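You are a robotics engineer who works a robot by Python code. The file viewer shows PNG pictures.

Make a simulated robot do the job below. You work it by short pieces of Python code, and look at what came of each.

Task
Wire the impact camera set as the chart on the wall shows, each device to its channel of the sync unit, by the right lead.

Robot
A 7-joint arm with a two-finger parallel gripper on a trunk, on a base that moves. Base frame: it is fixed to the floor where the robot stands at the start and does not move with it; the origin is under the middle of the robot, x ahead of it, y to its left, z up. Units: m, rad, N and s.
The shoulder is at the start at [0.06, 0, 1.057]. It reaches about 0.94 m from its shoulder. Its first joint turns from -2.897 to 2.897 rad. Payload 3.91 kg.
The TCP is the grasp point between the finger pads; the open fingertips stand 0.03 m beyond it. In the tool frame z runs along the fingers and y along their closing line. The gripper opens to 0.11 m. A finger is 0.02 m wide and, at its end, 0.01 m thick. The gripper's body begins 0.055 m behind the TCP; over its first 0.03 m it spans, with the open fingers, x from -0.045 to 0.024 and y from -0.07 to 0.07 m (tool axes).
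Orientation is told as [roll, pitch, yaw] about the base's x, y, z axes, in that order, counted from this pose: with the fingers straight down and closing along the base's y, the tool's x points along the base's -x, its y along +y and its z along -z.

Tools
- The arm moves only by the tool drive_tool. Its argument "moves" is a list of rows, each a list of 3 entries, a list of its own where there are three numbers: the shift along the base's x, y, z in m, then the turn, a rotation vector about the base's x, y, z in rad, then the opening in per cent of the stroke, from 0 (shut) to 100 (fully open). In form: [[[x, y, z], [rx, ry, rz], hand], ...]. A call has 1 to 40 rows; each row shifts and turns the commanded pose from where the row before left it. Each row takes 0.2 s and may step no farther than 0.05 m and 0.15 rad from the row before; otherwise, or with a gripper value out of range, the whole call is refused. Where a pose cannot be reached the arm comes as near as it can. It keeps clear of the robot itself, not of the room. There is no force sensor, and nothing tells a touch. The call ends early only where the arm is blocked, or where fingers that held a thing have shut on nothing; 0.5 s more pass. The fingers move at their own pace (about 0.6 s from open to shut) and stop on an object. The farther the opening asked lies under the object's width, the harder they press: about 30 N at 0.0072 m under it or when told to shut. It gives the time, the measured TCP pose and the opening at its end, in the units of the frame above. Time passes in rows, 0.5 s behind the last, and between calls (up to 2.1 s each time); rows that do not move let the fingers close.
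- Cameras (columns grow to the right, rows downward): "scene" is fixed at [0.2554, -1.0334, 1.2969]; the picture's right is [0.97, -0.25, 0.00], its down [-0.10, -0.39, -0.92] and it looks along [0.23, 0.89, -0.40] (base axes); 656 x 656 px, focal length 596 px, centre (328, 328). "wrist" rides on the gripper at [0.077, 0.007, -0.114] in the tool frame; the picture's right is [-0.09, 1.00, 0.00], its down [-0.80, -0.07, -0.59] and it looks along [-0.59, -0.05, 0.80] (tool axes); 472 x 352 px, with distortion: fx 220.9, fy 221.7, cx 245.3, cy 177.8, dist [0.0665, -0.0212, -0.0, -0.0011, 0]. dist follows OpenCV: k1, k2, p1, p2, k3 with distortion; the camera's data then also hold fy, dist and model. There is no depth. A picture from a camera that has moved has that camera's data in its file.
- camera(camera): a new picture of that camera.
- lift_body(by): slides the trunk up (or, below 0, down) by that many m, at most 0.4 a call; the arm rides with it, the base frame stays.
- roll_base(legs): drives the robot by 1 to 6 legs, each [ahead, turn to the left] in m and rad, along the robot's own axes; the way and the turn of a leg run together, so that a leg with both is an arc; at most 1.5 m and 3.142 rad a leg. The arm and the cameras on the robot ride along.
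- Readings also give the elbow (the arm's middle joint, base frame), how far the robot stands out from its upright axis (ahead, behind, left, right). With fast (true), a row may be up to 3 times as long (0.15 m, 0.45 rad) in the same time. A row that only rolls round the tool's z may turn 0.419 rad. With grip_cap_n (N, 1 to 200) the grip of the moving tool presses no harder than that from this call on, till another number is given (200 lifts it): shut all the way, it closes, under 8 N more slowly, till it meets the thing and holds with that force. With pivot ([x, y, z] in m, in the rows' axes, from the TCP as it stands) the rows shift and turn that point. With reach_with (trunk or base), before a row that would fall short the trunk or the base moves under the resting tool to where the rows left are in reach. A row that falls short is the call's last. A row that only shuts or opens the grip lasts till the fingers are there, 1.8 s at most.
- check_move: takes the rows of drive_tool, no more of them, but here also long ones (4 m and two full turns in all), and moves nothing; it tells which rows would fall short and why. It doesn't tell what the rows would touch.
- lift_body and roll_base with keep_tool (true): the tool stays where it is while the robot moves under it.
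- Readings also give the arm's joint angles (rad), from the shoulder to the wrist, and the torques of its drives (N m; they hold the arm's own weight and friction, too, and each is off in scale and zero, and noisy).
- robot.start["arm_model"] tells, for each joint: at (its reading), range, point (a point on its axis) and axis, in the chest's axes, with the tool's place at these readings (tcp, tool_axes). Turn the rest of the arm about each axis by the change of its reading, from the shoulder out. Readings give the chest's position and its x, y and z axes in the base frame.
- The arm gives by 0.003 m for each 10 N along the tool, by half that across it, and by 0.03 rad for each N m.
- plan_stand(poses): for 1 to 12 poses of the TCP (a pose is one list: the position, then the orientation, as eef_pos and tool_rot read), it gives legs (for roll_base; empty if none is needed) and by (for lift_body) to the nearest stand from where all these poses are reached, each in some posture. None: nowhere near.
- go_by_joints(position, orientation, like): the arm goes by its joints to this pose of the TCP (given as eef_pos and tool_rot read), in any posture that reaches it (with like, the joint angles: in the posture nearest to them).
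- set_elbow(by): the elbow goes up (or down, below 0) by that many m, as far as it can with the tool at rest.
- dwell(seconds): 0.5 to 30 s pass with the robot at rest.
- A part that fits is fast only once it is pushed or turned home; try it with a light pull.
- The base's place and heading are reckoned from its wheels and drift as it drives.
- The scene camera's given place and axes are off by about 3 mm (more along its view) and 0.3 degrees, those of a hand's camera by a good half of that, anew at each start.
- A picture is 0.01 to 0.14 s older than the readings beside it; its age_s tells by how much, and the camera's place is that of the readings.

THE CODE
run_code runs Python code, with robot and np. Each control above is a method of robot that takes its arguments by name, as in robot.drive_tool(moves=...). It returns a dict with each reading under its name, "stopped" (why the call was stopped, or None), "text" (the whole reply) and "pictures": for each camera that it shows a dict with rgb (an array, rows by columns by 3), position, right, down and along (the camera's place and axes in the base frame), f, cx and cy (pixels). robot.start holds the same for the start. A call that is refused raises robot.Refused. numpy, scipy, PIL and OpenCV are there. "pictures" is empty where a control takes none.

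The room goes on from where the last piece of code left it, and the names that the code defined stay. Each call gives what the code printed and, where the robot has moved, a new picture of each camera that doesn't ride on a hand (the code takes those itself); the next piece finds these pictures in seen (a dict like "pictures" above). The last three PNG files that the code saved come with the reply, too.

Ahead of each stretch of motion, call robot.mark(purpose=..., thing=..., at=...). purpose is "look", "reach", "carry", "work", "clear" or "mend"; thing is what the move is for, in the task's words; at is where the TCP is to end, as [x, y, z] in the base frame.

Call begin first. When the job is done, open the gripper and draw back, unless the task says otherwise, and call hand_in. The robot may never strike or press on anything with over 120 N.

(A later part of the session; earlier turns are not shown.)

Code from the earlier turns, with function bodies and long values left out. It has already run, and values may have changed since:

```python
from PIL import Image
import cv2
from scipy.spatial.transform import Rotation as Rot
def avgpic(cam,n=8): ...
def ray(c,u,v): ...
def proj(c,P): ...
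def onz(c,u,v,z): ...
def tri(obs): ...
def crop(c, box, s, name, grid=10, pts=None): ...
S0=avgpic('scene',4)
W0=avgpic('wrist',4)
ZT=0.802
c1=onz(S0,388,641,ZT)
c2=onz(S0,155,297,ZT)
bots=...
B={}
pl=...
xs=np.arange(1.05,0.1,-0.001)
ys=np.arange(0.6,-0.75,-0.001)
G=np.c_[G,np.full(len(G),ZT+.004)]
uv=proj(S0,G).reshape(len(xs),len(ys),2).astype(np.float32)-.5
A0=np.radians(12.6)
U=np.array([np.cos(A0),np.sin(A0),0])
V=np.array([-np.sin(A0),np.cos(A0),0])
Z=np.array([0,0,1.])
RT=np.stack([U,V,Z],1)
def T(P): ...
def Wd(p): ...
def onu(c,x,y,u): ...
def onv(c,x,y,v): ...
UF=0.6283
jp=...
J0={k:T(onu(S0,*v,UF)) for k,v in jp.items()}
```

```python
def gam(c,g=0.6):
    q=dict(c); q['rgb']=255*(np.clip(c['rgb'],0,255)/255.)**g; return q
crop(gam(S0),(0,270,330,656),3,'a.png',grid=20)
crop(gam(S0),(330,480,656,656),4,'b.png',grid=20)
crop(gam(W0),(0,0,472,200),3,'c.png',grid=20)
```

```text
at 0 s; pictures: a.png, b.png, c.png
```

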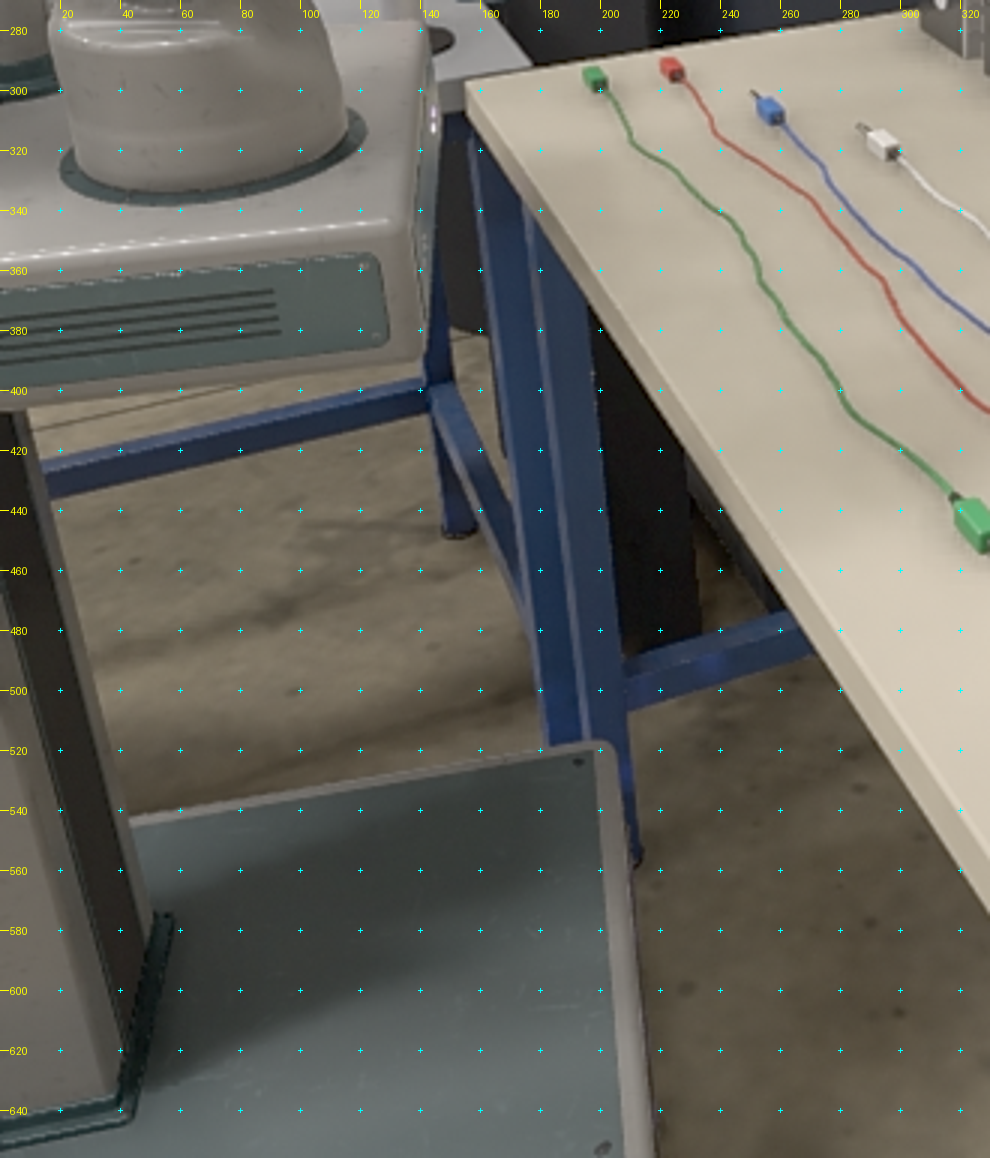

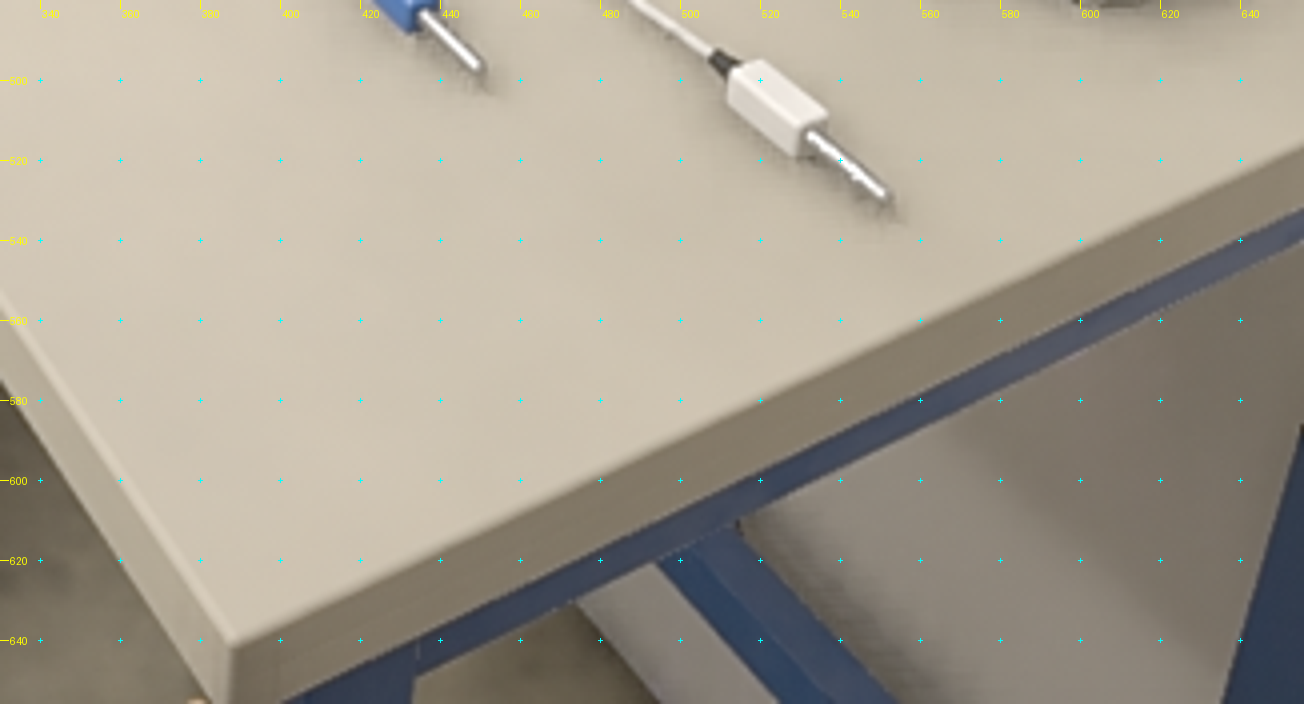

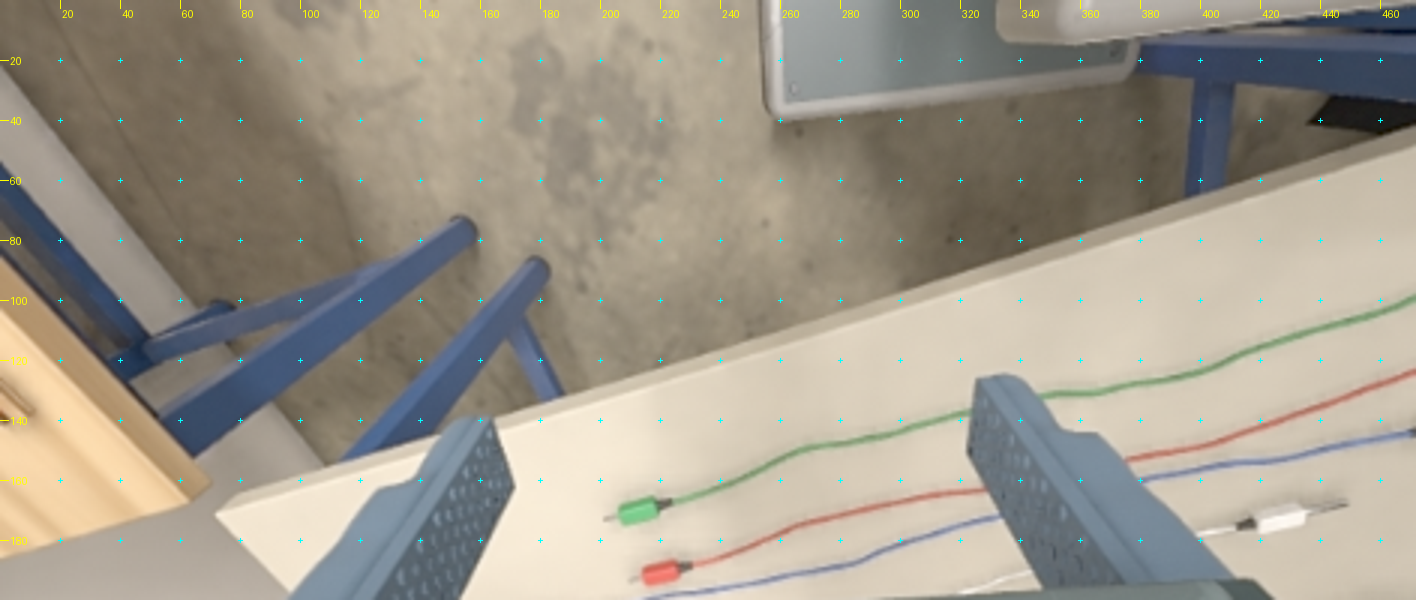

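```python
print('base screw L',tri([(S0,193,523.5),(W0,371.5,16.5)]),'R',tri([(S0,201,652.5),(W0,264.7,29.7)]))
print('base corner',tri([(S0,204,518),(W0,379,23)]))
print('left leg foot',onz(S0,214,557,0),T(onz(S0,214,557,0)))
print('right leg foot',onz(W0,179,89,0),T(onz(W0,179,89,0)),'other',T(onz(W0,154,76,0)),T(onz(W0,74,103,0)))
print('wall base',T(onz(S0,474,631,0)),T(onz(S0,496,656,0)))
print('right wall',T(onz(W0,0,23,0)),T(onz(W0,108,154,0)))
print('chest', onz(S0,138,343,0.898), onz(S0,141,277,0.898), onz(W0,352,13,0.898),onz(W0,440,4,0.898),onz(S0,64,335,.898))
def ony(c,x,y,yy):
    o,d=ray(c,x,y); return o+d*(yy-o[1])/d[1]
print('chest bottom',ony(S0,138,392,-0.13),ony(S0,10,407,-0.06),onz(S0,40,635,0.25))
am=robot.start['arm_model']
q0=np.array(am['at']);PT=np.array(am['point']);AX=np.array(am['axis']);AX/=np.linalg.norm(AX,axis=1)[:,None];RNG=np.array(am['range'])
print(np.linalg.norm(PT[3]-PT[1]),np.linalg.norm(PT[5]-PT[3]))
```

```text
base screw L (array([0.2141, 0.1785, 0.2603]), [0.0019, 0.0019]) R (array([ 0.214 , -0.1862,  0.256 ]), [0.0011, 0.0011])
base corner (array([0.2394, 0.2217, 0.2345]), [0.004, 0.004])
left leg foot [0.2589 0.3268 0.    ] [0.324  0.2624 0.    ]
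right leg foot [ 0.4439 -0.6237  0.    ] [ 0.2971 -0.7055  0.    ] other [ 0.2059 -0.7951  0.    ] [ 0.2033 -1.2693  0.    ]
wall base [ 0.8351 -0.2738  0.    ] [ 0.837  -0.3528  0.    ]
right wall [-0.1711 -1.3154  0.    ] [ 0.5173 -1.3062  0.    ]
chest [ 0.1735 -0.127   0.898 ] [0.1671 0.2129 0.898 ] [ 0.1664 -0.1305  0.898 ] [ 0.1683 -0.0357  0.898 ] [ 0.0549 -0.0649  0.898 ]
chest bottom [ 0.1632 -0.13    0.8121] [-0.0513 -0.06    0.7745] [-0.0979 -0.0614  0.25  ]
0.381847469547724 0.35196137572182545
at 0 s; pictures: none, as the robot has not moved
```

```python
crop(S0,(500,485,565,540),18,'a.png',grid=5)
crop(gam(S0),(50,90,200,280),6,'b.png',grid=10)
for nm,pts in {'w':[(512.3,497.5),(520.5,495),(537,508.5),(529,511.5)],'b':[(419.8,469),(428.3,466.8),(440,478.3),(432,480.8)],'r':[(357.2,429),(364.8,427),(374.5,437),(367,439)],'g':[(318.3,437.7),(326,435.7),(334.6,445.8),(326.8,447.8)]}.items():
    print(nm,[T(onz(S0,*p,ZT+.014)) for p in pts])
print('bottom',T(onz(S0,529,519.5,ZT)),T(onz(S0,431.5,488.8,ZT)),T(onz(S0,366.8,446,ZT)),T(onz(S0,326.7,455,ZT)))
print('tips',[T(onz(S0,*p,ZT+.007)) for p in [(552.5,529.8),(451,498),(376.2,447),(336,456.3)]])
print('hand',[ony(S0,*p,-0.2585-0.06)-[0.2275,-0.2585,1.1036] for p in [(151.5,270),(169,269),(144,211),(164,210),(139,190),(162,189)]])
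print('hand2',[ony(S0,*p,-0.2585-0.02)-[0.2275,-0.2585,1.1036] for p in [(190,186),(188,154),(69,145),(54,130)]])
```

```text
w [array([ 0.4897, -0.6428,  0.816 ]), array([ 0.502 , -0.6438,  0.816 ]), array([ 0.502 , -0.6713,  0.816 ]), array([ 0.4896, -0.671 ,  0.816 ])]
b [array([ 0.4213, -0.5447,  0.816 ]), array([ 0.434 , -0.5459,  0.816 ]), array([ 0.4332, -0.5724,  0.816 ]), array([ 0.4211, -0.572 ,  0.816 ])]
r [array([ 0.3945, -0.425 ,  0.816 ]), array([ 0.4071, -0.4255,  0.816 ]), array([ 0.4065, -0.4541,  0.816 ]), array([ 0.3944, -0.4536,  0.816 ])]
g [array([ 0.3342, -0.4196,  0.816 ]), array([ 0.3462, -0.42  ,  0.816 ]), array([ 0.3457, -0.4477,  0.816 ]), array([ 0.3339, -0.4471,  0.816 ])]
bottom [ 0.4929 -0.6701  0.802 ] [ 0.4224 -0.5707  0.802 ] [ 0.396 -0.451  0.802] [ 0.335  -0.4445  0.802 ]
tips [array([ 0.498 , -0.7008,  0.809 ]), array([ 0.4279, -0.6031,  0.809 ]), array([ 0.4013, -0.4677,  0.809 ]), array([ 0.3407, -0.4617,  0.809 ])]
hand [array([-0.0097, -0.06  , -0.0278]), array([ 0.0107, -0.06  , -0.0281]), array([-0.0099, -0.06  ,  0.0434]), array([ 0.0124, -0.06  ,  0.0434]), array([-0.0125, -0.06  ,  0.0675]), array([ 0.0128, -0.06  ,  0.0675])]
hand2 [array([ 0.0453, -0.02  ,  0.0626]), array([ 0.0464, -0.02  ,  0.1004]), array([-0.0847, -0.02  ,  0.1143]), array([-0.0978, -0.02  ,  0.1309])]
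at 0 s; pictures: a.png, b.png
```

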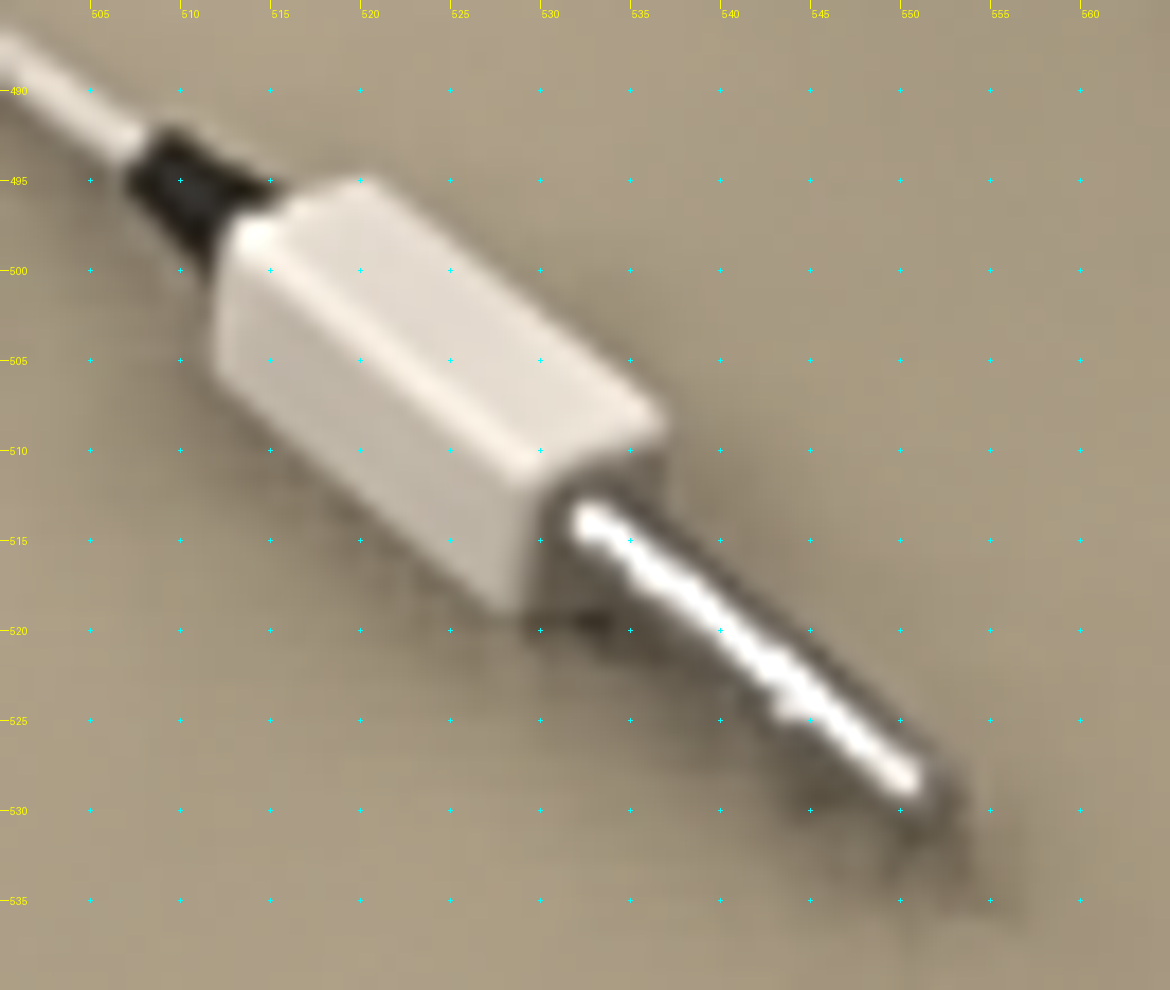

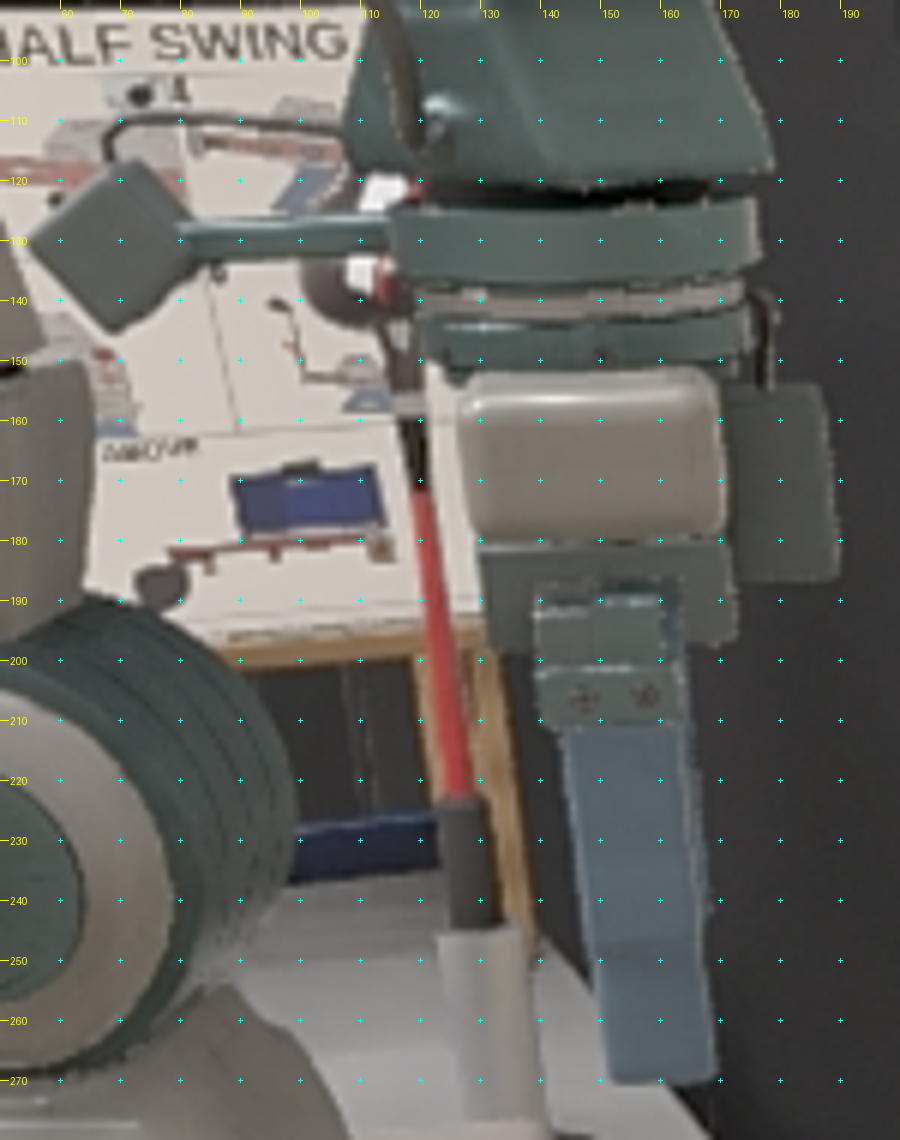

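```python
R0=np.diag([-1.,1,-1])
def Rrpy(r): return Rot.from_euler('xyz',r).as_matrix()@R0
TILT=np.radians(22)
def Ryaw(yaw,tilt=TILT,roll=0): # yaw in table axes (deg); roll about the pin axis
    return Rot.from_euler('z',A0+np.radians(yaw)).as_matrix()@Rot.from_euler('x',roll).as_matrix()@Rot.from_euler('y',-tilt).as_matrix()@R0
st=robot.start
print(st['eef_pos'],st['tool_rot'])
Rs=Rrpy(st['tool_rot']);ps=np.array(st['eef_pos'])
print('cam in tool',Rs.T@(W0['position']-ps),Rs.T@W0['right'],Rs.T@W0['down'],Rs.T@W0['along'])
tips=np.array([[x,y,0.03] for y in(-.065,-.055,.055,.065) for x in(.01,-.01)])
uv=proj(W0,tips@Rs.T+ps);print(uv)
a=crop(gam(W0),(135,125,185,180),14,None,grid=5,pts=uv);b=crop(gam(W0),(312,112,362,167),14,None,grid=5,pts=uv)
def side(ims,name):
    w=sum(i.width for i in ims)+6*(len(ims)-1);h=max(i.height for i in ims);o=Image.new('RGB',(w,h));x=0
    for i in ims:o.paste(i,(x,0));x+=i.width+6
    o.save(name)
side([a,b],'a.png')
class C: pass
cmd=C();cmd.p=np.array([0.2278,-0.2588,1.1036]);cmd.R=R0.copy();cmd.g=100.
def tip(p,R): return p+0.03*R[:,2]
def longrows(poses):
    p,R=cmd.p,cmd.R;rows=[]
    for F,Rn in poses:
        pn=Wd(F)-0.03*Rn[:,2]
        rows.append([(pn-p).tolist(),Rot.from_matrix(Rn@R.T).as_rotvec().tolist(),40]);p,R=pn,Rn
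    return rows
seqs={'wL':[((.489,.0,.88),Ryaw(90)),((.489,.017,.809),Ryaw(90)),((.5,0,.88),Ryaw(85)),((.56,-.331,.845),Ryaw(0)),((.614,-.331,.845),Ryaw(0)),((.55,-.35,.92),Ryaw(0)),((.427,-.559,.809),Ryaw(-90)),((.45,-.5,.9),Ryaw(-80)),((.614,-.18,.845),Ryaw(0))],
'g':[((.34,-.42,.88),Ryaw(-90)),((.34,-.433,.809),Ryaw(-90)),((.4,-.38,.9),Ryaw(-80)),((.614,-.13,.845),Ryaw(0)),((.55,-.13,.92),Ryaw(0)),((.342,.22,.88),Ryaw(90)),((.342,.238,.809),Ryaw(90)),((.38,.22,.9),Ryaw(85)),((.614,.1,.845),Ryaw(0))]}
for k,s in seqs.items(): print(k,robot.check_move(moves=longrows(s))['text'])
```

```text
[0.2275, -0.2585, 1.1036] [0.0, -0.001, 0.0]
cam in tool [ 0.0757  0.007  -0.115 ] [-0.0868  0.9962 -0.0005] [-0.8025 -0.0702 -0.5926] [-0.5903 -0.051   0.8056]
[[152.3103 138.0813]
 [161.2984 161.9625]
 [166.2944 137.073 ]
 [174.2695 161.0353]
 [323.1664 124.2963]
 [319.7255 150.0114]
 [338.2544 122.9278]
 [333.6601 148.8959]]
wL every row is in reach
g every row is in reach
at 0 s; pictures: scene, a.png
```

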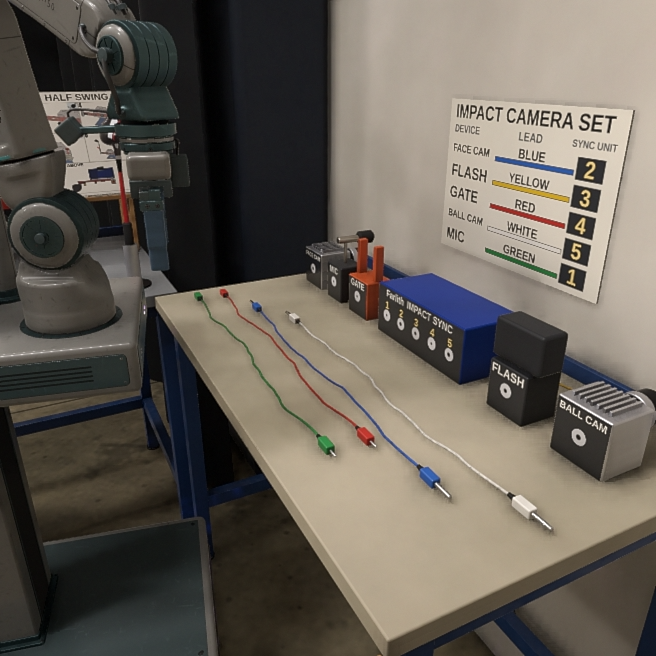

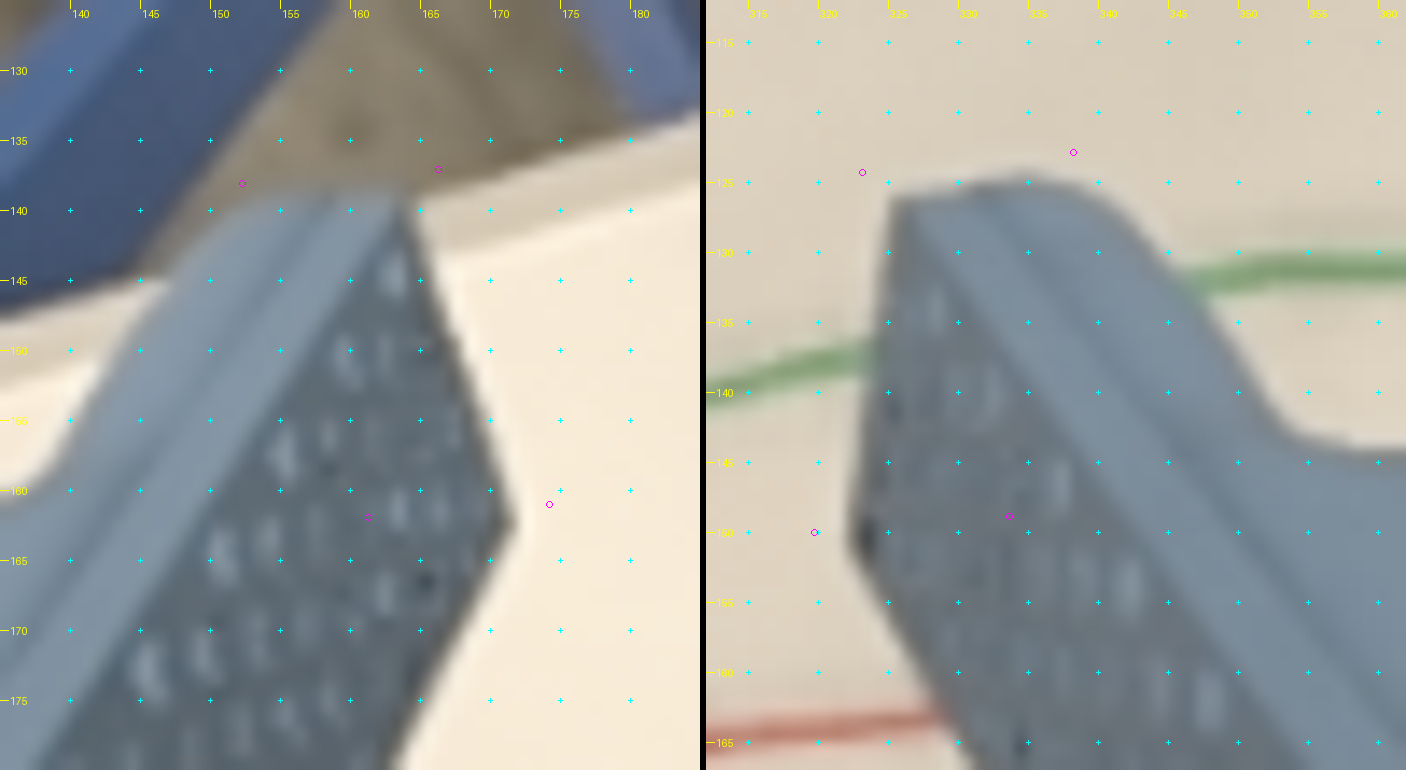

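```python
from scipy.spatial.transform import Slerp
from scipy.ndimage import gaussian_filter1d
def curF(): return T(tip(cmd.p,cmd.R))
def mkrows(wps,step=0.04,rstep=0.135,rnd=0.012,ease=2.0):
    """wps: list of (F in table axes, R, grip%). Smooth path with rounded corners and eased ends."""
    Fs=[tip(cmd.p,cmd.R)]+[Wd(w[0]) for w in wps];Rs=[cmd.R]+[w[1] for w in wps];gs=[cmd.g]+[w[2] for w in wps]
    L=[max(np.linalg.norm(Fs[i+1]-Fs[i])/step,Rot.from_matrix(Rs[i+1]@Rs[i].T).magnitude()/rstep,1e-3) for i in range(len(wps))]
    s=np.r_[0,np.cumsum(L)];N=2001;ss=np.linspace(0,s[-1],N)
    P=np.stack([np.interp(ss,s,[f[k] for f in Fs]) for k in range(3)],1)
    Q=Slerp(s,Rot.from_matrix(Rs))(ss).as_quat()
    for i in range(1,N):
        if Q[i]@Q[i-1]<0:Q[i]*=-1
    X=np.c_[P,Q]
    if len(wps)>1 and rnd>0:
        sg=min(rnd/step/s[-1]*N,N/5)
        E=np.r_[2*X[0]-X[:0:-1],X,2*X[-1]-X[-2::-1]]
        X=gaussian_filter1d(E,sg,axis=0)[N-1:2*N-1]
    n=1
    while True:
        k=np.arange(n)+.5;w=np.minimum(1,np.minimum(k,n-k)/ease) if ease else np.ones(n)
        if w.sum()>=s[-1]:break
        n+=1
    t=np.cumsum(w)/w.sum()*s[-1];rows=[];p,R=cmd.p,cmd.R
    for ti in t:
        x=np.array([np.interp(ti,ss,X[:,k]) for k in range(7)]);Rn=Rot.from_quat(x[3:]).as_matrix();pn=x[:3]-0.03*Rn[:,2]
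        rows.append([(pn-p).tolist(),Rot.from_matrix(Rn@R.T).as_rotvec().tolist(),float(np.interp(ti,s,gs))]);p,R=pn,Rn
    return rows
LOG=[]
def advance(rows):
    for d,r,g in rows:
        cmd.p=cmd.p+np.array(d);cmd.R=Rot.from_rotvec(r).as_matrix()@cmd.R;cmd.g=g
def report(r):
    global last
    last=r;Rm=Rrpy(r['tool_rot']);pm=np.array(r['eef_pos'])
    LOG.append((cmd.p.copy(),cmd.R.copy(),{k:v for k,v in r.items() if k!='pictures'}))
    print('t',r['t'],'stopped',r['stopped'],'Fcmd',curF(),'err mm',(T(tip(pm,Rm))-curF())*1e3,'rot err',T(Rot.from_matrix(Rm@cmd.R.T).as_rotvec()),'gap',r['finger_gap'])
    print('  q',r['joint angles'],'tau',r['joint torques'],'chest',r['chest position'])
def drive(rows,**kw):
    r=robot.drive_tool(moves=rows,**kw);advance(rows);report(r)
    if r['stopped'] or 'short' in r['text']: print(r['text'])
    return r
def chain(*segs):
    sv=(cmd.p,cmd.R,cmd.g);rows=[]
    for s in segs:
        rr=s();advance(rr);rows+=rr
    cmd.p,cmd.R,cmd.g=sv
    return rows
def tcp_of(F,R): return [round(float(x),4) for x in Wd(F)-0.03*R[:,2]]
PICS={}
def snap(name,n=6):
    w=avgpic('wrist',n);s=avgpic('scene',2)
    PICS[name]=dict(w=w,s=s,p=cmd.p.copy(),R=cmd.R.copy(),read={k:v for k,v in last.items() if k!='pictures'})
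    Rc=np.stack([w['right'],w['down'],w['along']],1)
    print('cam in cmd tool',cmd.R.T@(w['position']-cmd.p),'rot vs start',T(Rot.from_matrix(Rc@(cmd.R@RC0).T).as_rotvec()))
    return w,s
RC0=R0.T@np.stack([W0['right'],W0['down'],W0['along']],1)
a,b=T(onz(W0,412,175.7,.8105)),T(onz(W0,449,168,.8105));print(a,b,np.degrees(np.arctan2((b-a)[1],(b-a)[0])))
Fh=(0.488,0.010,0.862);Rh=Ryaw(90)
rows=mkrows([((0.47,-0.02,0.92),Rh,32),(Fh,Rh,32)],rnd=0.025)
print(len(rows),robot.check_move(moves=rows)['text'])
robot.mark(purpose='reach',thing='white lead, left plug',at=tcp_of((0.488,0.016,0.81),Rh))
r=drive(rows);print(r['text'])
w,s=snap('wL_h')
crop(w,(0,0,472,230),3,'a.png',grid=20)
```

```text
[ 0.4863 -0.0147  0.8105] [0.4874 0.0557 0.8105] 89.11451890334604
18 every row is in reach
t 4.1 stopped None Fcmd [0.488 0.01  0.862] err mm [0.7087 0.3933 0.185 ] rot err [ 0.      0.0037 -0.0022] gap 0.0358
  q [-0.26, 0.55, -0.229, 2.079, 0.77, 0.754, -2.36] tau [0.19, -21.68, -0.58, -6.61, 0.18, 0.24, 0.01] chest [0.0001, 0.0005, 1.0579]
t: 4.1
eef_pos: [0.4772, 0.1058, 0.89]
tool_rot: [0.004, -0.384, 1.787]
finger_gap: 0.0358
joint angles: [-0.26, 0.55, -0.229, 2.079, 0.77, 0.754, -2.36]
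joint torques: [0.19, -21.68, -0.58, -6.61, 0.18, 0.24, 0.01]
elbow: [0.2847, 0.0513, 1.3613]
joints allow a turn about the tool's z of: [5.76, -2.269]
trunk travel left (down, up): [-0.502, 0.108]
robot x, y, heading: [-0.0027, -0.0005, -0.001]
stands out: [0.555, 0.25, 0.258, 0.258]
chest position: [0.0001, 0.0005, 1.0579]
chest axes: [[1.0, 0.0, -0.0001], [0.0, 1.0, -0.0002], [0.0001, 0.0002, 1.0]]
cam in cmd tool [ 0.0769  0.0049 -0.1152] rot vs start [ 0.0023  0.0047 -0.0054]
at 4 s; pictures: scene, a.png
```

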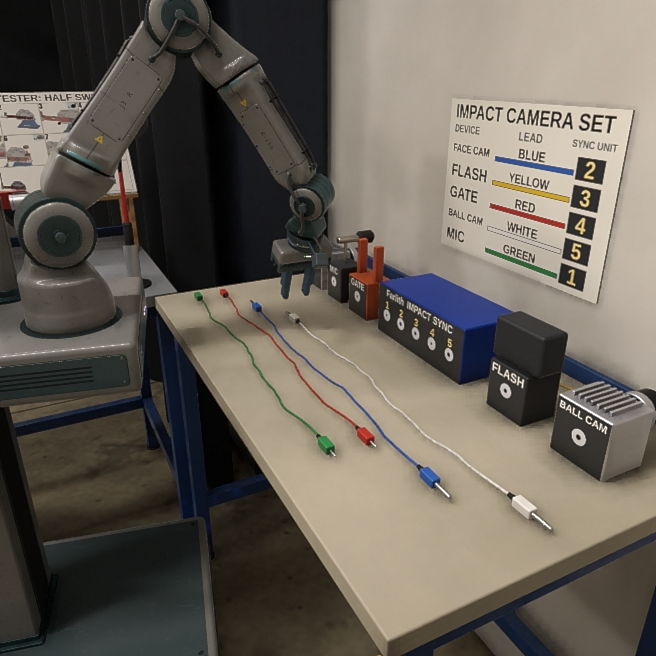

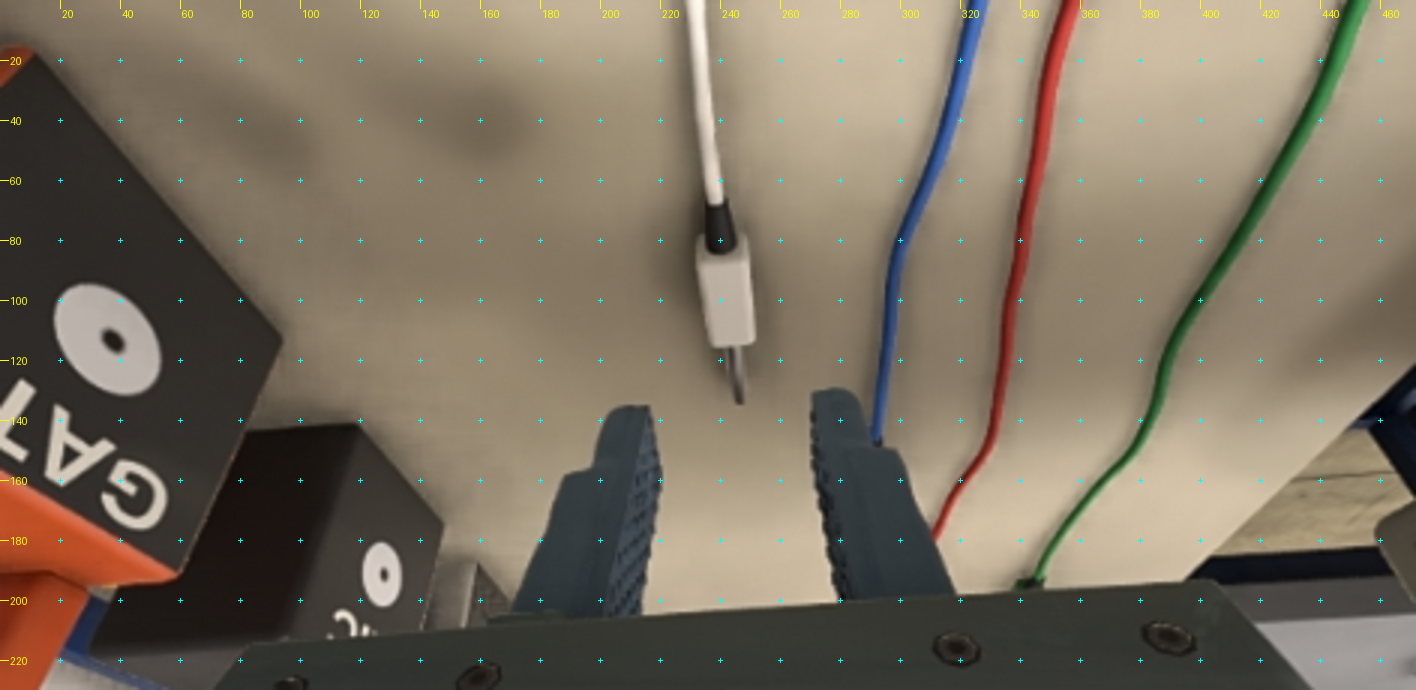

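```python
from scipy.ndimage import map_coordinates
from scipy.optimize import least_squares
def samp(c,uv,img=None,order=1):
    img=c['rgb'].mean(2) if img is None else img
    return map_coordinates(img,[uv[:,1]-.5,uv[:,0]-.5],order=order,mode='nearest')
def ringfit(c,px,r0=0.0115,angs=None,verbose=False):
    """fit the bright ring's outer edge on the device front; returns pixel of its centre, radius, rms"""
    P=T(onu(c,*px,UF));r=r0
    th=np.linspace(0,2*np.pi,48,endpoint=False) if angs is None else np.radians(angs)
    for it in range(3):
        E=[]
        for t in th:
            rr=np.linspace(0.6*r,1.38*r,60);pts=P+np.outer(rr,[0,np.cos(t),np.sin(t)])
            I=samp(c,proj(c,Wd(pts)),order=3 if False else 1);hi=I[:22].max();lo=I[35:].min()
            if hi-lo<45:continue
            m=(hi+lo)/2;k0=int(np.argmax(I[:22]));k=k0+np.argmax(I[k0:]<m)
            f=(I[k-1]-m)/(I[k-1]-I[k]);E.append((pts[k-1]*(1-f)+pts[k]*f)[1:])
        E=np.array(E)
        so=least_squares(lambda x:np.linalg.norm(E-x[:2],axis=1)-x[2],[P[1],P[2],r],loss='soft_l1',f_scale=2e-4)
        P=np.array([UF,*so.x[:2]]);r=so.x[2]
    return proj(c,Wd(P))[0],r,float(np.std(so.fun)),P
JP={}
for k,v in jp.items():
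    o=ringfit(S0,v);JP[k]=o[0];print(k,o)
for k,v in {'gate':(37.5,113.5),'mic':(128,191.5)}.items():
    o=ringfit(w,v);print(k,o,T(tri([(S0,*JP[k]),(w,*o[0])])[0]),tri([(S0,*JP[k]),(w,*o[0])])[1])
side([crop(w,(205,60,285,170),9,None,grid=5),crop(gam(w),(70,95,170,205),8,None,grid=5)],'a.png')
crop(gam(s),(270,270,330,335),16,'b.png',grid=5)
crop(W0,(405,155,455,190),20,'c.png',grid=5)
```

```text
face (array([313.1554, 268.2022]), np.float64(0.012264922910241687), 0.0006030991545283285, array([0.6283, 0.2134, 0.8448]))
mic (array([333.8786, 281.3925]), np.float64(0.011775926459531292), 0.00034359141508759995, array([0.6283, 0.1016, 0.8447]))
gate (array([357.341 , 296.3064]), np.float64(0.012069436043333397), 0.00028724966628219034, array([ 0.6283, -0.0095,  0.8446]))
1 (array([386.8951, 315.2763]), np.float64(0.01201348914753737), 0.0003195928440631237, array([ 0.6283, -0.1302,  0.8442]))
2 (array([400.7019, 324.0553]), np.float64(0.012032001982169025), 0.00023963589267285258, array([ 0.6283, -0.1804,  0.8442]))
3 (array([415.5463, 333.4889]), np.float64(0.012024875802088685), 0.00024062151675137845, array([ 0.6283, -0.2308,  0.8442]))
4 (array([431.5142, 343.6326]), np.float64(0.011912522770032411), 0.00022905887357538052, array([ 0.6283, -0.2811,  0.8442]))
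5 (array([448.8883, 354.7201]), np.float64(0.01184060083450943), 0.00021040892512974593, array([ 0.6283, -0.3317,  0.8441]))
flash (array([505.5656, 390.7638]), np.float64(0.011889261941111118), 0.00017209549200218708, array([ 0.6283, -0.4727,  0.8441]))
ball (array([578.6679, 437.3075]), np.float64(0.011899249326831556), 0.00016559791848865538, array([ 0.6283, -0.6139,  0.844 ]))
gate (array([ 37.1544, 113.6174]), np.float64(0.011874807246929665), 4.221177687083262e-05, array([ 0.6283, -0.0173,  0.8438])) [ 0.6209 -0.0223  0.8501] [0.0, 0.0]
mic (array([127.6768, 191.549 ]), np.float64(0.01195837930466715), 9.271470870090775e-05, array([0.6283, 0.0946, 0.8445])) [0.6162 0.0776 0.8542] [0.0004, 0.0004]
at 4 s; pictures: a.png, b.png, c.png
```

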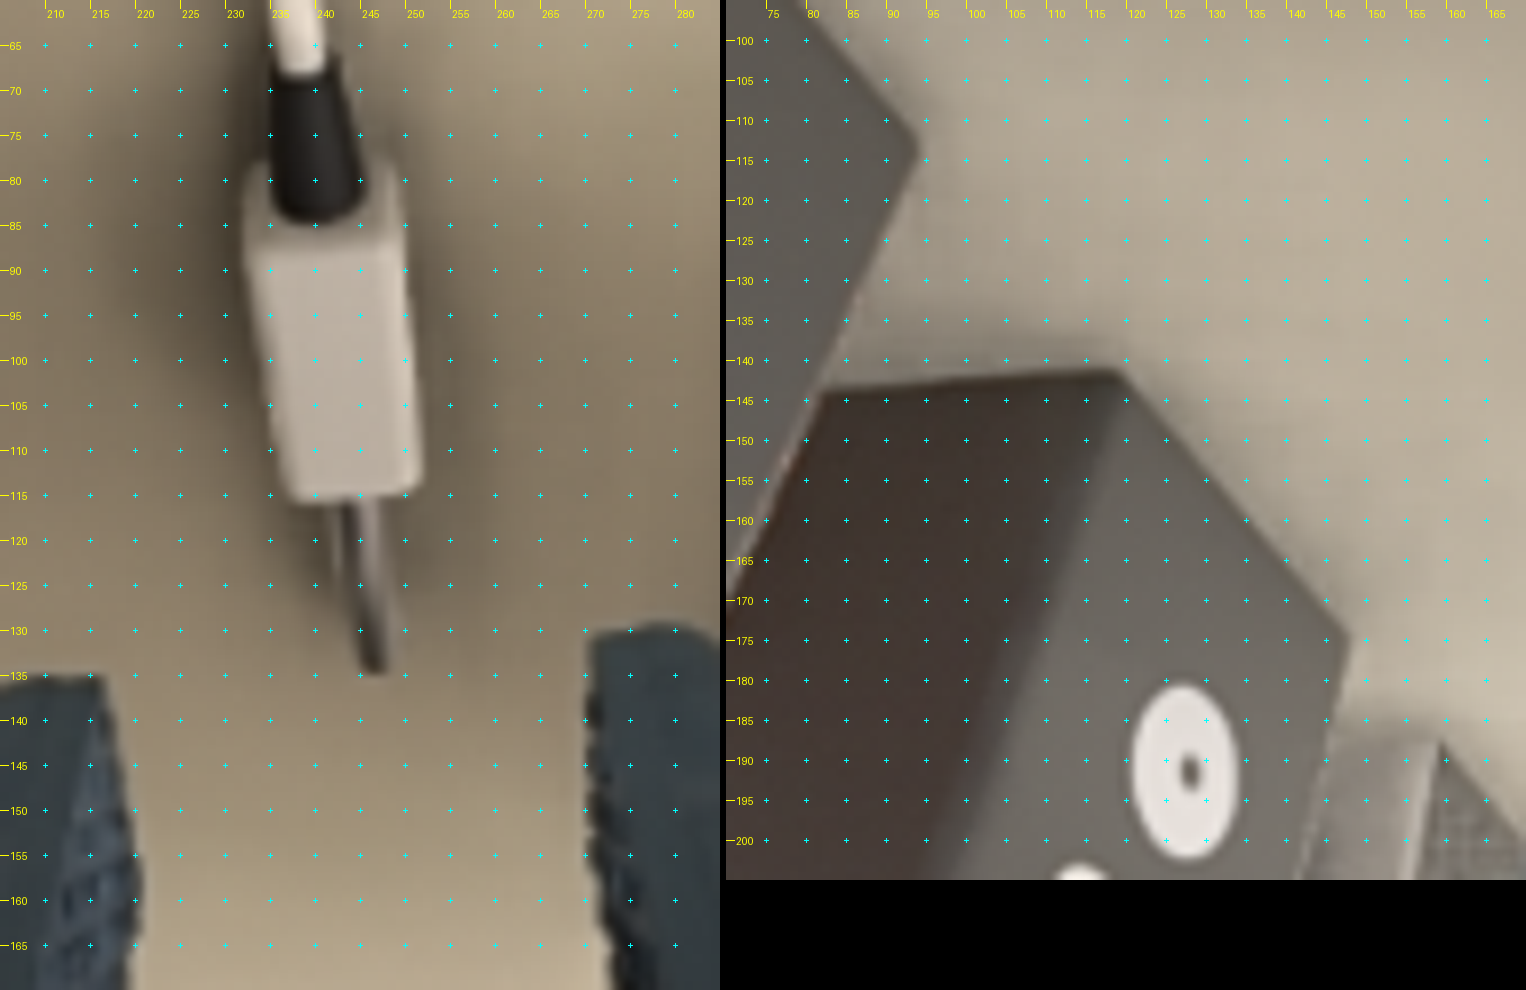

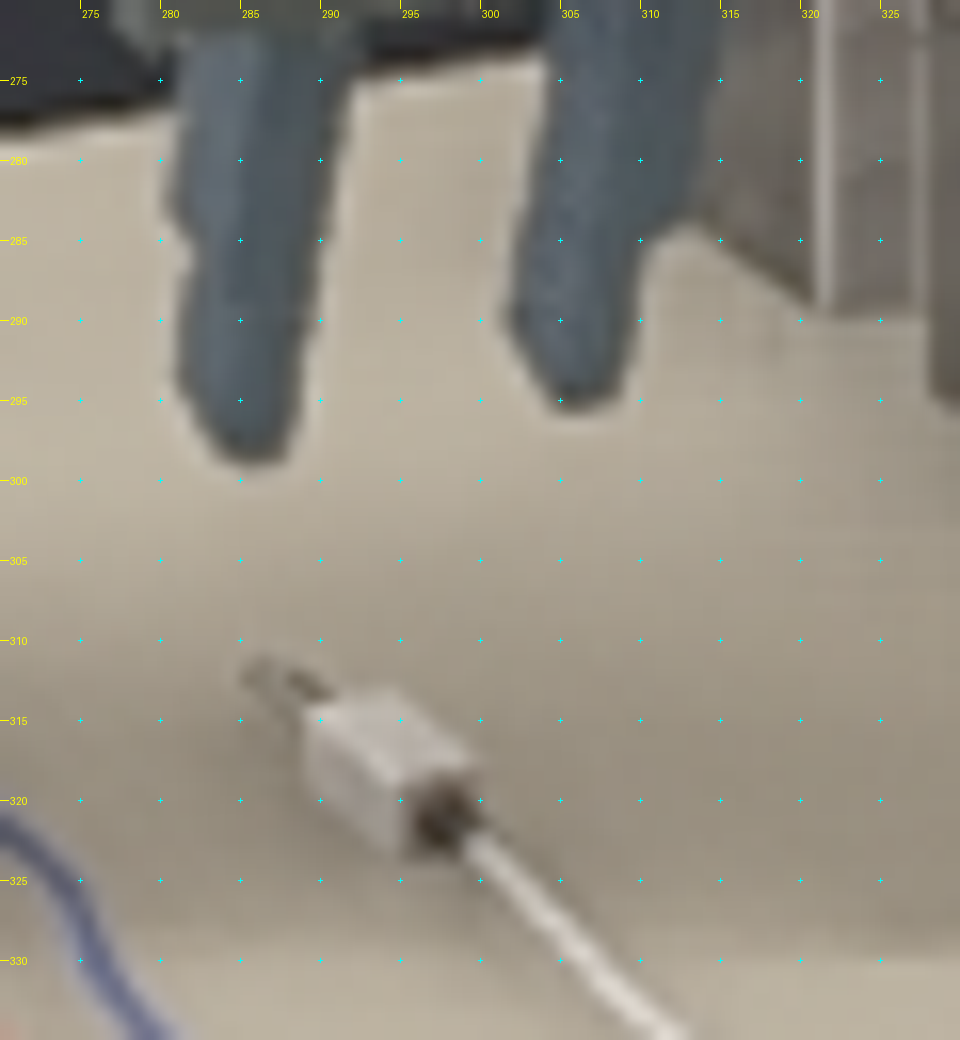

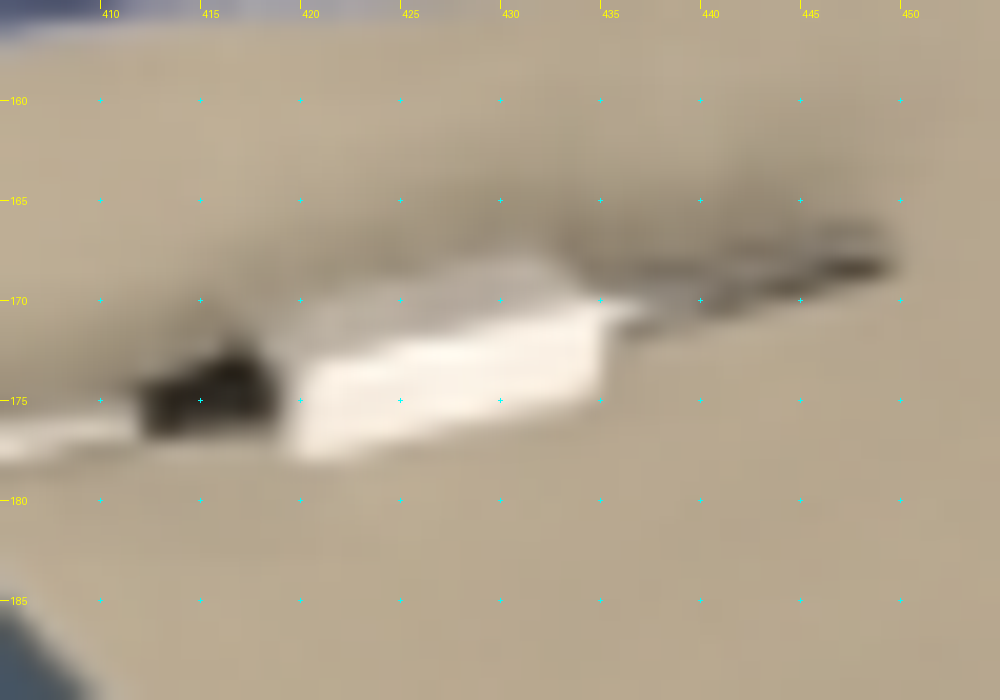

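```python
PICS['start']=dict(w=W0,s=S0,p=np.array([0.2278,-0.2588,1.1036]),R=R0.copy(),read={k:v for k,v in robot.start.items() if k!='pictures'})
def camR(c):
    M=np.stack([c['right'],c['down'],c['along']],1);u_,_,v_=np.linalg.svd(M);return u_@v_
def mkcam(c,p,R):
    q=dict(c);q['position']=p;q['right'],q['down'],q['along']=R.T;return q
def rv(x): return cv2.Rodrigues(np.array(x,float))[0]
def lg(R): return Rot.from_matrix(R).as_rotvec()
# observations: (shot or 'S', point name, px, sigma)
OBS=[('S',k,tuple(JP[k]),0.12) for k in JP]
for k,v in {'gate':(37.5,113.5),'mic':(128,191.5)}.items(): OBS.append(('wL_h',k,tuple(ringfit(w,v)[0]),0.15))
OBS+=[('start','mic',(467,218.7),.5),
('S','t_c1',(388,641),.6),('start','t_c1',(72,171.5),.5),
('S','p_gR',(326.3,445.3),.4),('start','p_gR',(212.7,170),.4),('S','p_rR',(365.7,436.5),.4),('start','p_rR',(220,190.7),.4),
('S','p_wL',(294.3,318.4),.4),('start','p_wL',(426.5,172.9),.5),('wL_h','p_wL',(241.9,97.0),.7),
('S','p_wLb',(299.2,322.4),.4),('start','p_wLb',(412,175.7),.4),('wL_h','p_wLb',(238.5,67.3),.5),
('S','b_gate',(366.5,321),.5),('wL_h','b_gate',(94.5,113.5),.5),('S','b_mic',(341.3,303.5),.5),('wL_h','b_mic',(119.5,140.7),.5),
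('S','b_mic2',(328,294.7),.5),('wL_h','b_mic2',(148.3,174.5),.5),('S','b_face',(321.3,289.8),.5),('wL_h','b_face',(158.8,187),.6)]
HOBS=[('wL_h',(0.01,0.0229,0),(285.6,299.2),.6),('wL_h',(0.01,-0.0229,0),(306,296),.6),('start',(0.01,-0.062,0),(151.5,270.3),.8),('start',(-0.01,-0.062,0),(169.3,270),.8)]
FOBS=[((.01,-1),(163.8,139)),((-.01,-1),(171.8,162.5)),((.01,1),(325.2,126)),((-.01,1),(322,151))]
JN=list(jp)
def BA(verbose=True):
    global CAL
    shots=sorted({o[0] for o in OBS if o[0]!='S'}|{o[0] for o in HOBS});pts=sorted({o[1] for o in OBS if o[1] not in JN})
    x0={'sc':np.zeros(6),'mt':np.zeros(6),'mg':np.zeros(6),'tab':np.array([0,UF,0.803,0.8445]),'jv':np.array([J0[k][1] for k in JN]),'fin':np.array([0.029,0.0555]),'ph':np.array([.0067])}
    for k in shots:x0['h'+k]=np.zeros(6)
    for k in pts:
        o=[o for o in OBS if o[1]==k][0];x0['P'+k]=T(onz(S0 if o[0]=='S' else PICS[o[0]]['w'],*o[2],.805))[:2]
    ks=list(x0);ix=np.cumsum([0]+[len(x0[k]) for k in ks])
    un=lambda x:{k:x[ix[i]:ix[i+1]] for i,k in enumerate(ks)}
    def build(d):
        cams={'S':mkcam(S0,S0['position']+d['sc'][:3],rv(d['sc'][3:])@camR(S0))};H={}
        pg=np.array([.077,.007,-.114])+d['mg'][:3];Rg=rv(d['mg'][3:])@R0.T@camR(W0);pm=pg+d['mt'][:3];Rm=rv(d['mt'][3:])@Rg
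        for k in shots:
            h=d['h'+k];p=PICS[k]['p']+h[:3];R=rv(h[3:])@PICS[k]['R'];H[k]=(p,R);cams[k]=mkcam(PICS[k]['w'],p+R@pm,R@Rm)
        da,uf,zt,zj=d['tab'];X={}
        for k,v in zip(JN,d['jv']):X[k]=np.array([uf-da*(v+.23),v,zj])
        for k in pts:X[k]=np.r_[d['P'+k],zt+(d['ph'][0] if k[0]=='p' else 0)]
        return cams,H,X,(pg,Rg,pm,Rm)
    def f(x):
        d=un(x);cams,H,X,(pg,Rg,pm,Rm)=build(d);r=[]
        for sh,k,px,sg in OBS:r+=list((proj(cams[sh],Wd(X[k]))[0]-px)/sg)
        for sh,q,px,sg in HOBS:r+=list((proj(cams['S'],H[sh][0]+H[sh][1]@(np.array(q)+[0,0,d['fin'][0]]))[0]-px)/sg)
        ct=mkcam(W0,pm,Rm)
        for (a,b),px in FOBS:r+=list((proj(ct,[a,b*d['fin'][1],d['fin'][0]])[0]-px)/.5)
        r+=list((d['fin']-[.029,.0555])/[.001,.001])+[(d['ph'][0]-.0067)/.0004]
        r+=list(d['sc'][:3]/.004)+list(d['sc'][3:]/.005)+list(d['mt'][:3]/.002)+list(d['mt'][3:]/.0035)+list(d['mg'][:3]/.0003)+list(d['mg'][3:]/.003)
        for k in shots:
            p,R=H[k];P=PICS[k];h=d['h'+k]
            r+=list(h[:3]/.0012)+list(h[3:]/.006)+list((p-P['read']['eef_pos'])/.0005)+list(lg(R@Rrpy(P['read']['tool_rot']).T)/.0015)
            r+=list((p+R@pg-P['w']['position'])/.0005)+list(lg(R@Rg@camR(P['w']).T)/.0015)
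        for k in pts:
            if k[0]=='b':r.append((X[k][0]-(d['tab'][1]-d['tab'][0]*(X[k][1]+.23))-.0005)/.0007)
        r+=list((np.diff(d['jv'][3:8])+.05)/.00005)
        return np.array(r)
    so=least_squares(f,np.concatenate([x0[k] for k in ks]),x_scale=1e-3,diff_step=None)
    d=un(so.x);cams,H,X,M=build(d);sd=un(np.sqrt(np.diag(np.linalg.inv(so.jac.T@so.jac))))
    CAL=dict(d=d,cams=cams,H=H,X=X,M=M)
    if verbose:
        print('cost',2*so.cost,'dof',len(so.fun)-len(so.x))
        for k in ['sc','mt','mg','tab','jv','fin','ph']:print(k,d[k],'+-',sd[k])
        for i,o in enumerate(OBS):
            if np.abs(so.fun[2*i:2*i+2]).max()>2:print('  res',o[:2],so.fun[2*i:2*i+2]*o[3])
    return CAL
BA()
print({k:v for k,v in CAL['X'].items() if k[0]=='p'})
wc=CAL['cams']['wL_h'];zt=CAL['d']['tab'][2]
print([T(onz(wc,*p,zt+.0134)) for p in [(232,88.3),(249.7,86.7),(252.2,114.6),(236.3,116.2)]],[T(onz(wc,*p,zt)) for p in [(232.3,78.3),(249,77)]],T(onz(wc,246.2,134.6,zt+.0067)))
print(CAL['d']['hwL_h'])
```

```text
cost 1645.7610766515518 dof 82
sc [-0.001   0.001  -0.0034  0.0017  0.0025 -0.0027] +- [0.0015 0.0018 0.0018 0.0012 0.0018 0.0015]
mt [-0.0005  0.001  -0.0007  0.0005  0.0016  0.0021] +- [0.0006 0.0005 0.001  0.0017 0.0017 0.0019]
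mg [-0.0001 -0.0002 -0.0003  0.0006 -0.0007  0.0016] +- [0.0003 0.0003 0.0003 0.0013 0.0013 0.0013]
tab [-0.0071  0.6235  0.7998  0.8456] +- [0.0026 0.001  0.0012 0.0011]
jv [ 0.2066  0.0933 -0.0183 -0.1378 -0.1878 -0.2378 -0.2878 -0.3379 -0.4785 -0.6186] +- [0.0013 0.0012 0.001  0.0012 0.0012 0.0012 0.0012 0.0012 0.0012 0.0012]
fin [0.0292 0.0566] +- [0.0009 0.0004]
ph [0.0076] +- [0.0004]
  res ('S', 'mic') [0.2482 0.1492]
  res ('S', 'gate') [0.3867 0.274 ]
  res ('S', 'p_wLb') [0.5848 1.1322]
  res ('S', 'b_gate') [-15.5747 -10.7423]
  res ('wL_h', 'b_gate') [-3.2842 -2.8588]
  res ('S', 'b_mic') [-0.0421  1.013 ]
  res ('S', 'b_face') [0.1035 1.0495]
{'p_gR': array([ 0.3393, -0.4329,  0.8074]), 'p_rR': array([ 0.3999, -0.4393,  0.8074]), 'p_wL': array([0.4893, 0.0135, 0.8074]), 'p_wLb': array([ 0.489 , -0.014 ,  0.8074])}
[array([ 0.496 , -0.0014,  0.8132]), array([ 0.4818, -0.0012,  0.8132]), array([0.4815, 0.0277, 0.8132]), array([0.4962, 0.0278, 0.8132])] [array([ 0.4957, -0.0008,  0.7998]), array([ 0.4818, -0.0004,  0.7998])] [0.4895 0.0603 0.8065]
[ 0.001   0.0003  0.0007 -0.0005  0.0043 -0.003 ]
at 4 s; pictures: none, as the robot has not moved
```

```python
OBS=[(('S','b_gate',(349,309.3),.5) if o[:2]==('S','b_gate') else o) for o in OBS]
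BA()
print({k:v for k,v in CAL['X'].items() if k[0]=='p'})
wc=CAL['cams']['wL_h'];zt=CAL['d']['tab'][2]
print([T(onz(wc,*p,zt+.0134)) for p in [(232,88.3),(249.7,86.7),(252.2,114.6),(236.3,116.2)]],[T(onz(wc,*p,zt)) for p in [(232.3,78.3),(249,77)]],T(onz(wc,246.2,134.6,zt+.0067)))
print(CAL['d']['hwL_h'])
```

```text
cost 38.33119951115094 dof 82
sc [-0.0019  0.0023 -0.0012 -0.0008  0.0027 -0.004 ] +- [0.0015 0.0018 0.0018 0.0012 0.0018 0.0015]
mt [-0.0005  0.0009 -0.      0.0005  0.0003  0.0024] +- [0.0006 0.0005 0.001  0.0017 0.0017 0.0019]
mg [-0.0001 -0.0002 -0.0003  0.0004 -0.0008  0.0015] +- [0.0003 0.0003 0.0003 0.0013 0.0013 0.0013]
tab [-0.005   0.6239  0.8019  0.8449] +- [0.0026 0.001  0.0012 0.0011]
jv [ 0.2038  0.0931 -0.0179 -0.1377 -0.1877 -0.2377 -0.2877 -0.3377 -0.4777 -0.6177] +- [0.0013 0.0012 0.001  0.0012 0.0012 0.0012 0.0012 0.0012 0.0012 0.0012]
fin [0.0293 0.0564] +- [0.0009 0.0003]
ph [0.0067] +- [0.0004]
{'p_gR': array([ 0.3388, -0.4336,  0.8086]), 'p_rR': array([ 0.3994, -0.4401,  0.8086]), 'p_wL': array([0.4891, 0.012 , 0.8086]), 'p_wLb': array([ 0.489 , -0.0149,  0.8086])}
[array([ 0.4959, -0.0029,  0.8153]), array([ 0.4819, -0.0027,  0.8153]), array([0.4817, 0.0257, 0.8153]), array([0.496 , 0.0258, 0.8153])] [array([ 0.4956, -0.0022,  0.8019]), array([ 0.4819, -0.0018,  0.8019])] [0.4895 0.0579 0.8086]
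[ 0.0011  0.0004  0.0004 -0.0008  0.0046 -0.0028]
at 4 s; pictures: none, as the robot has not moved
```

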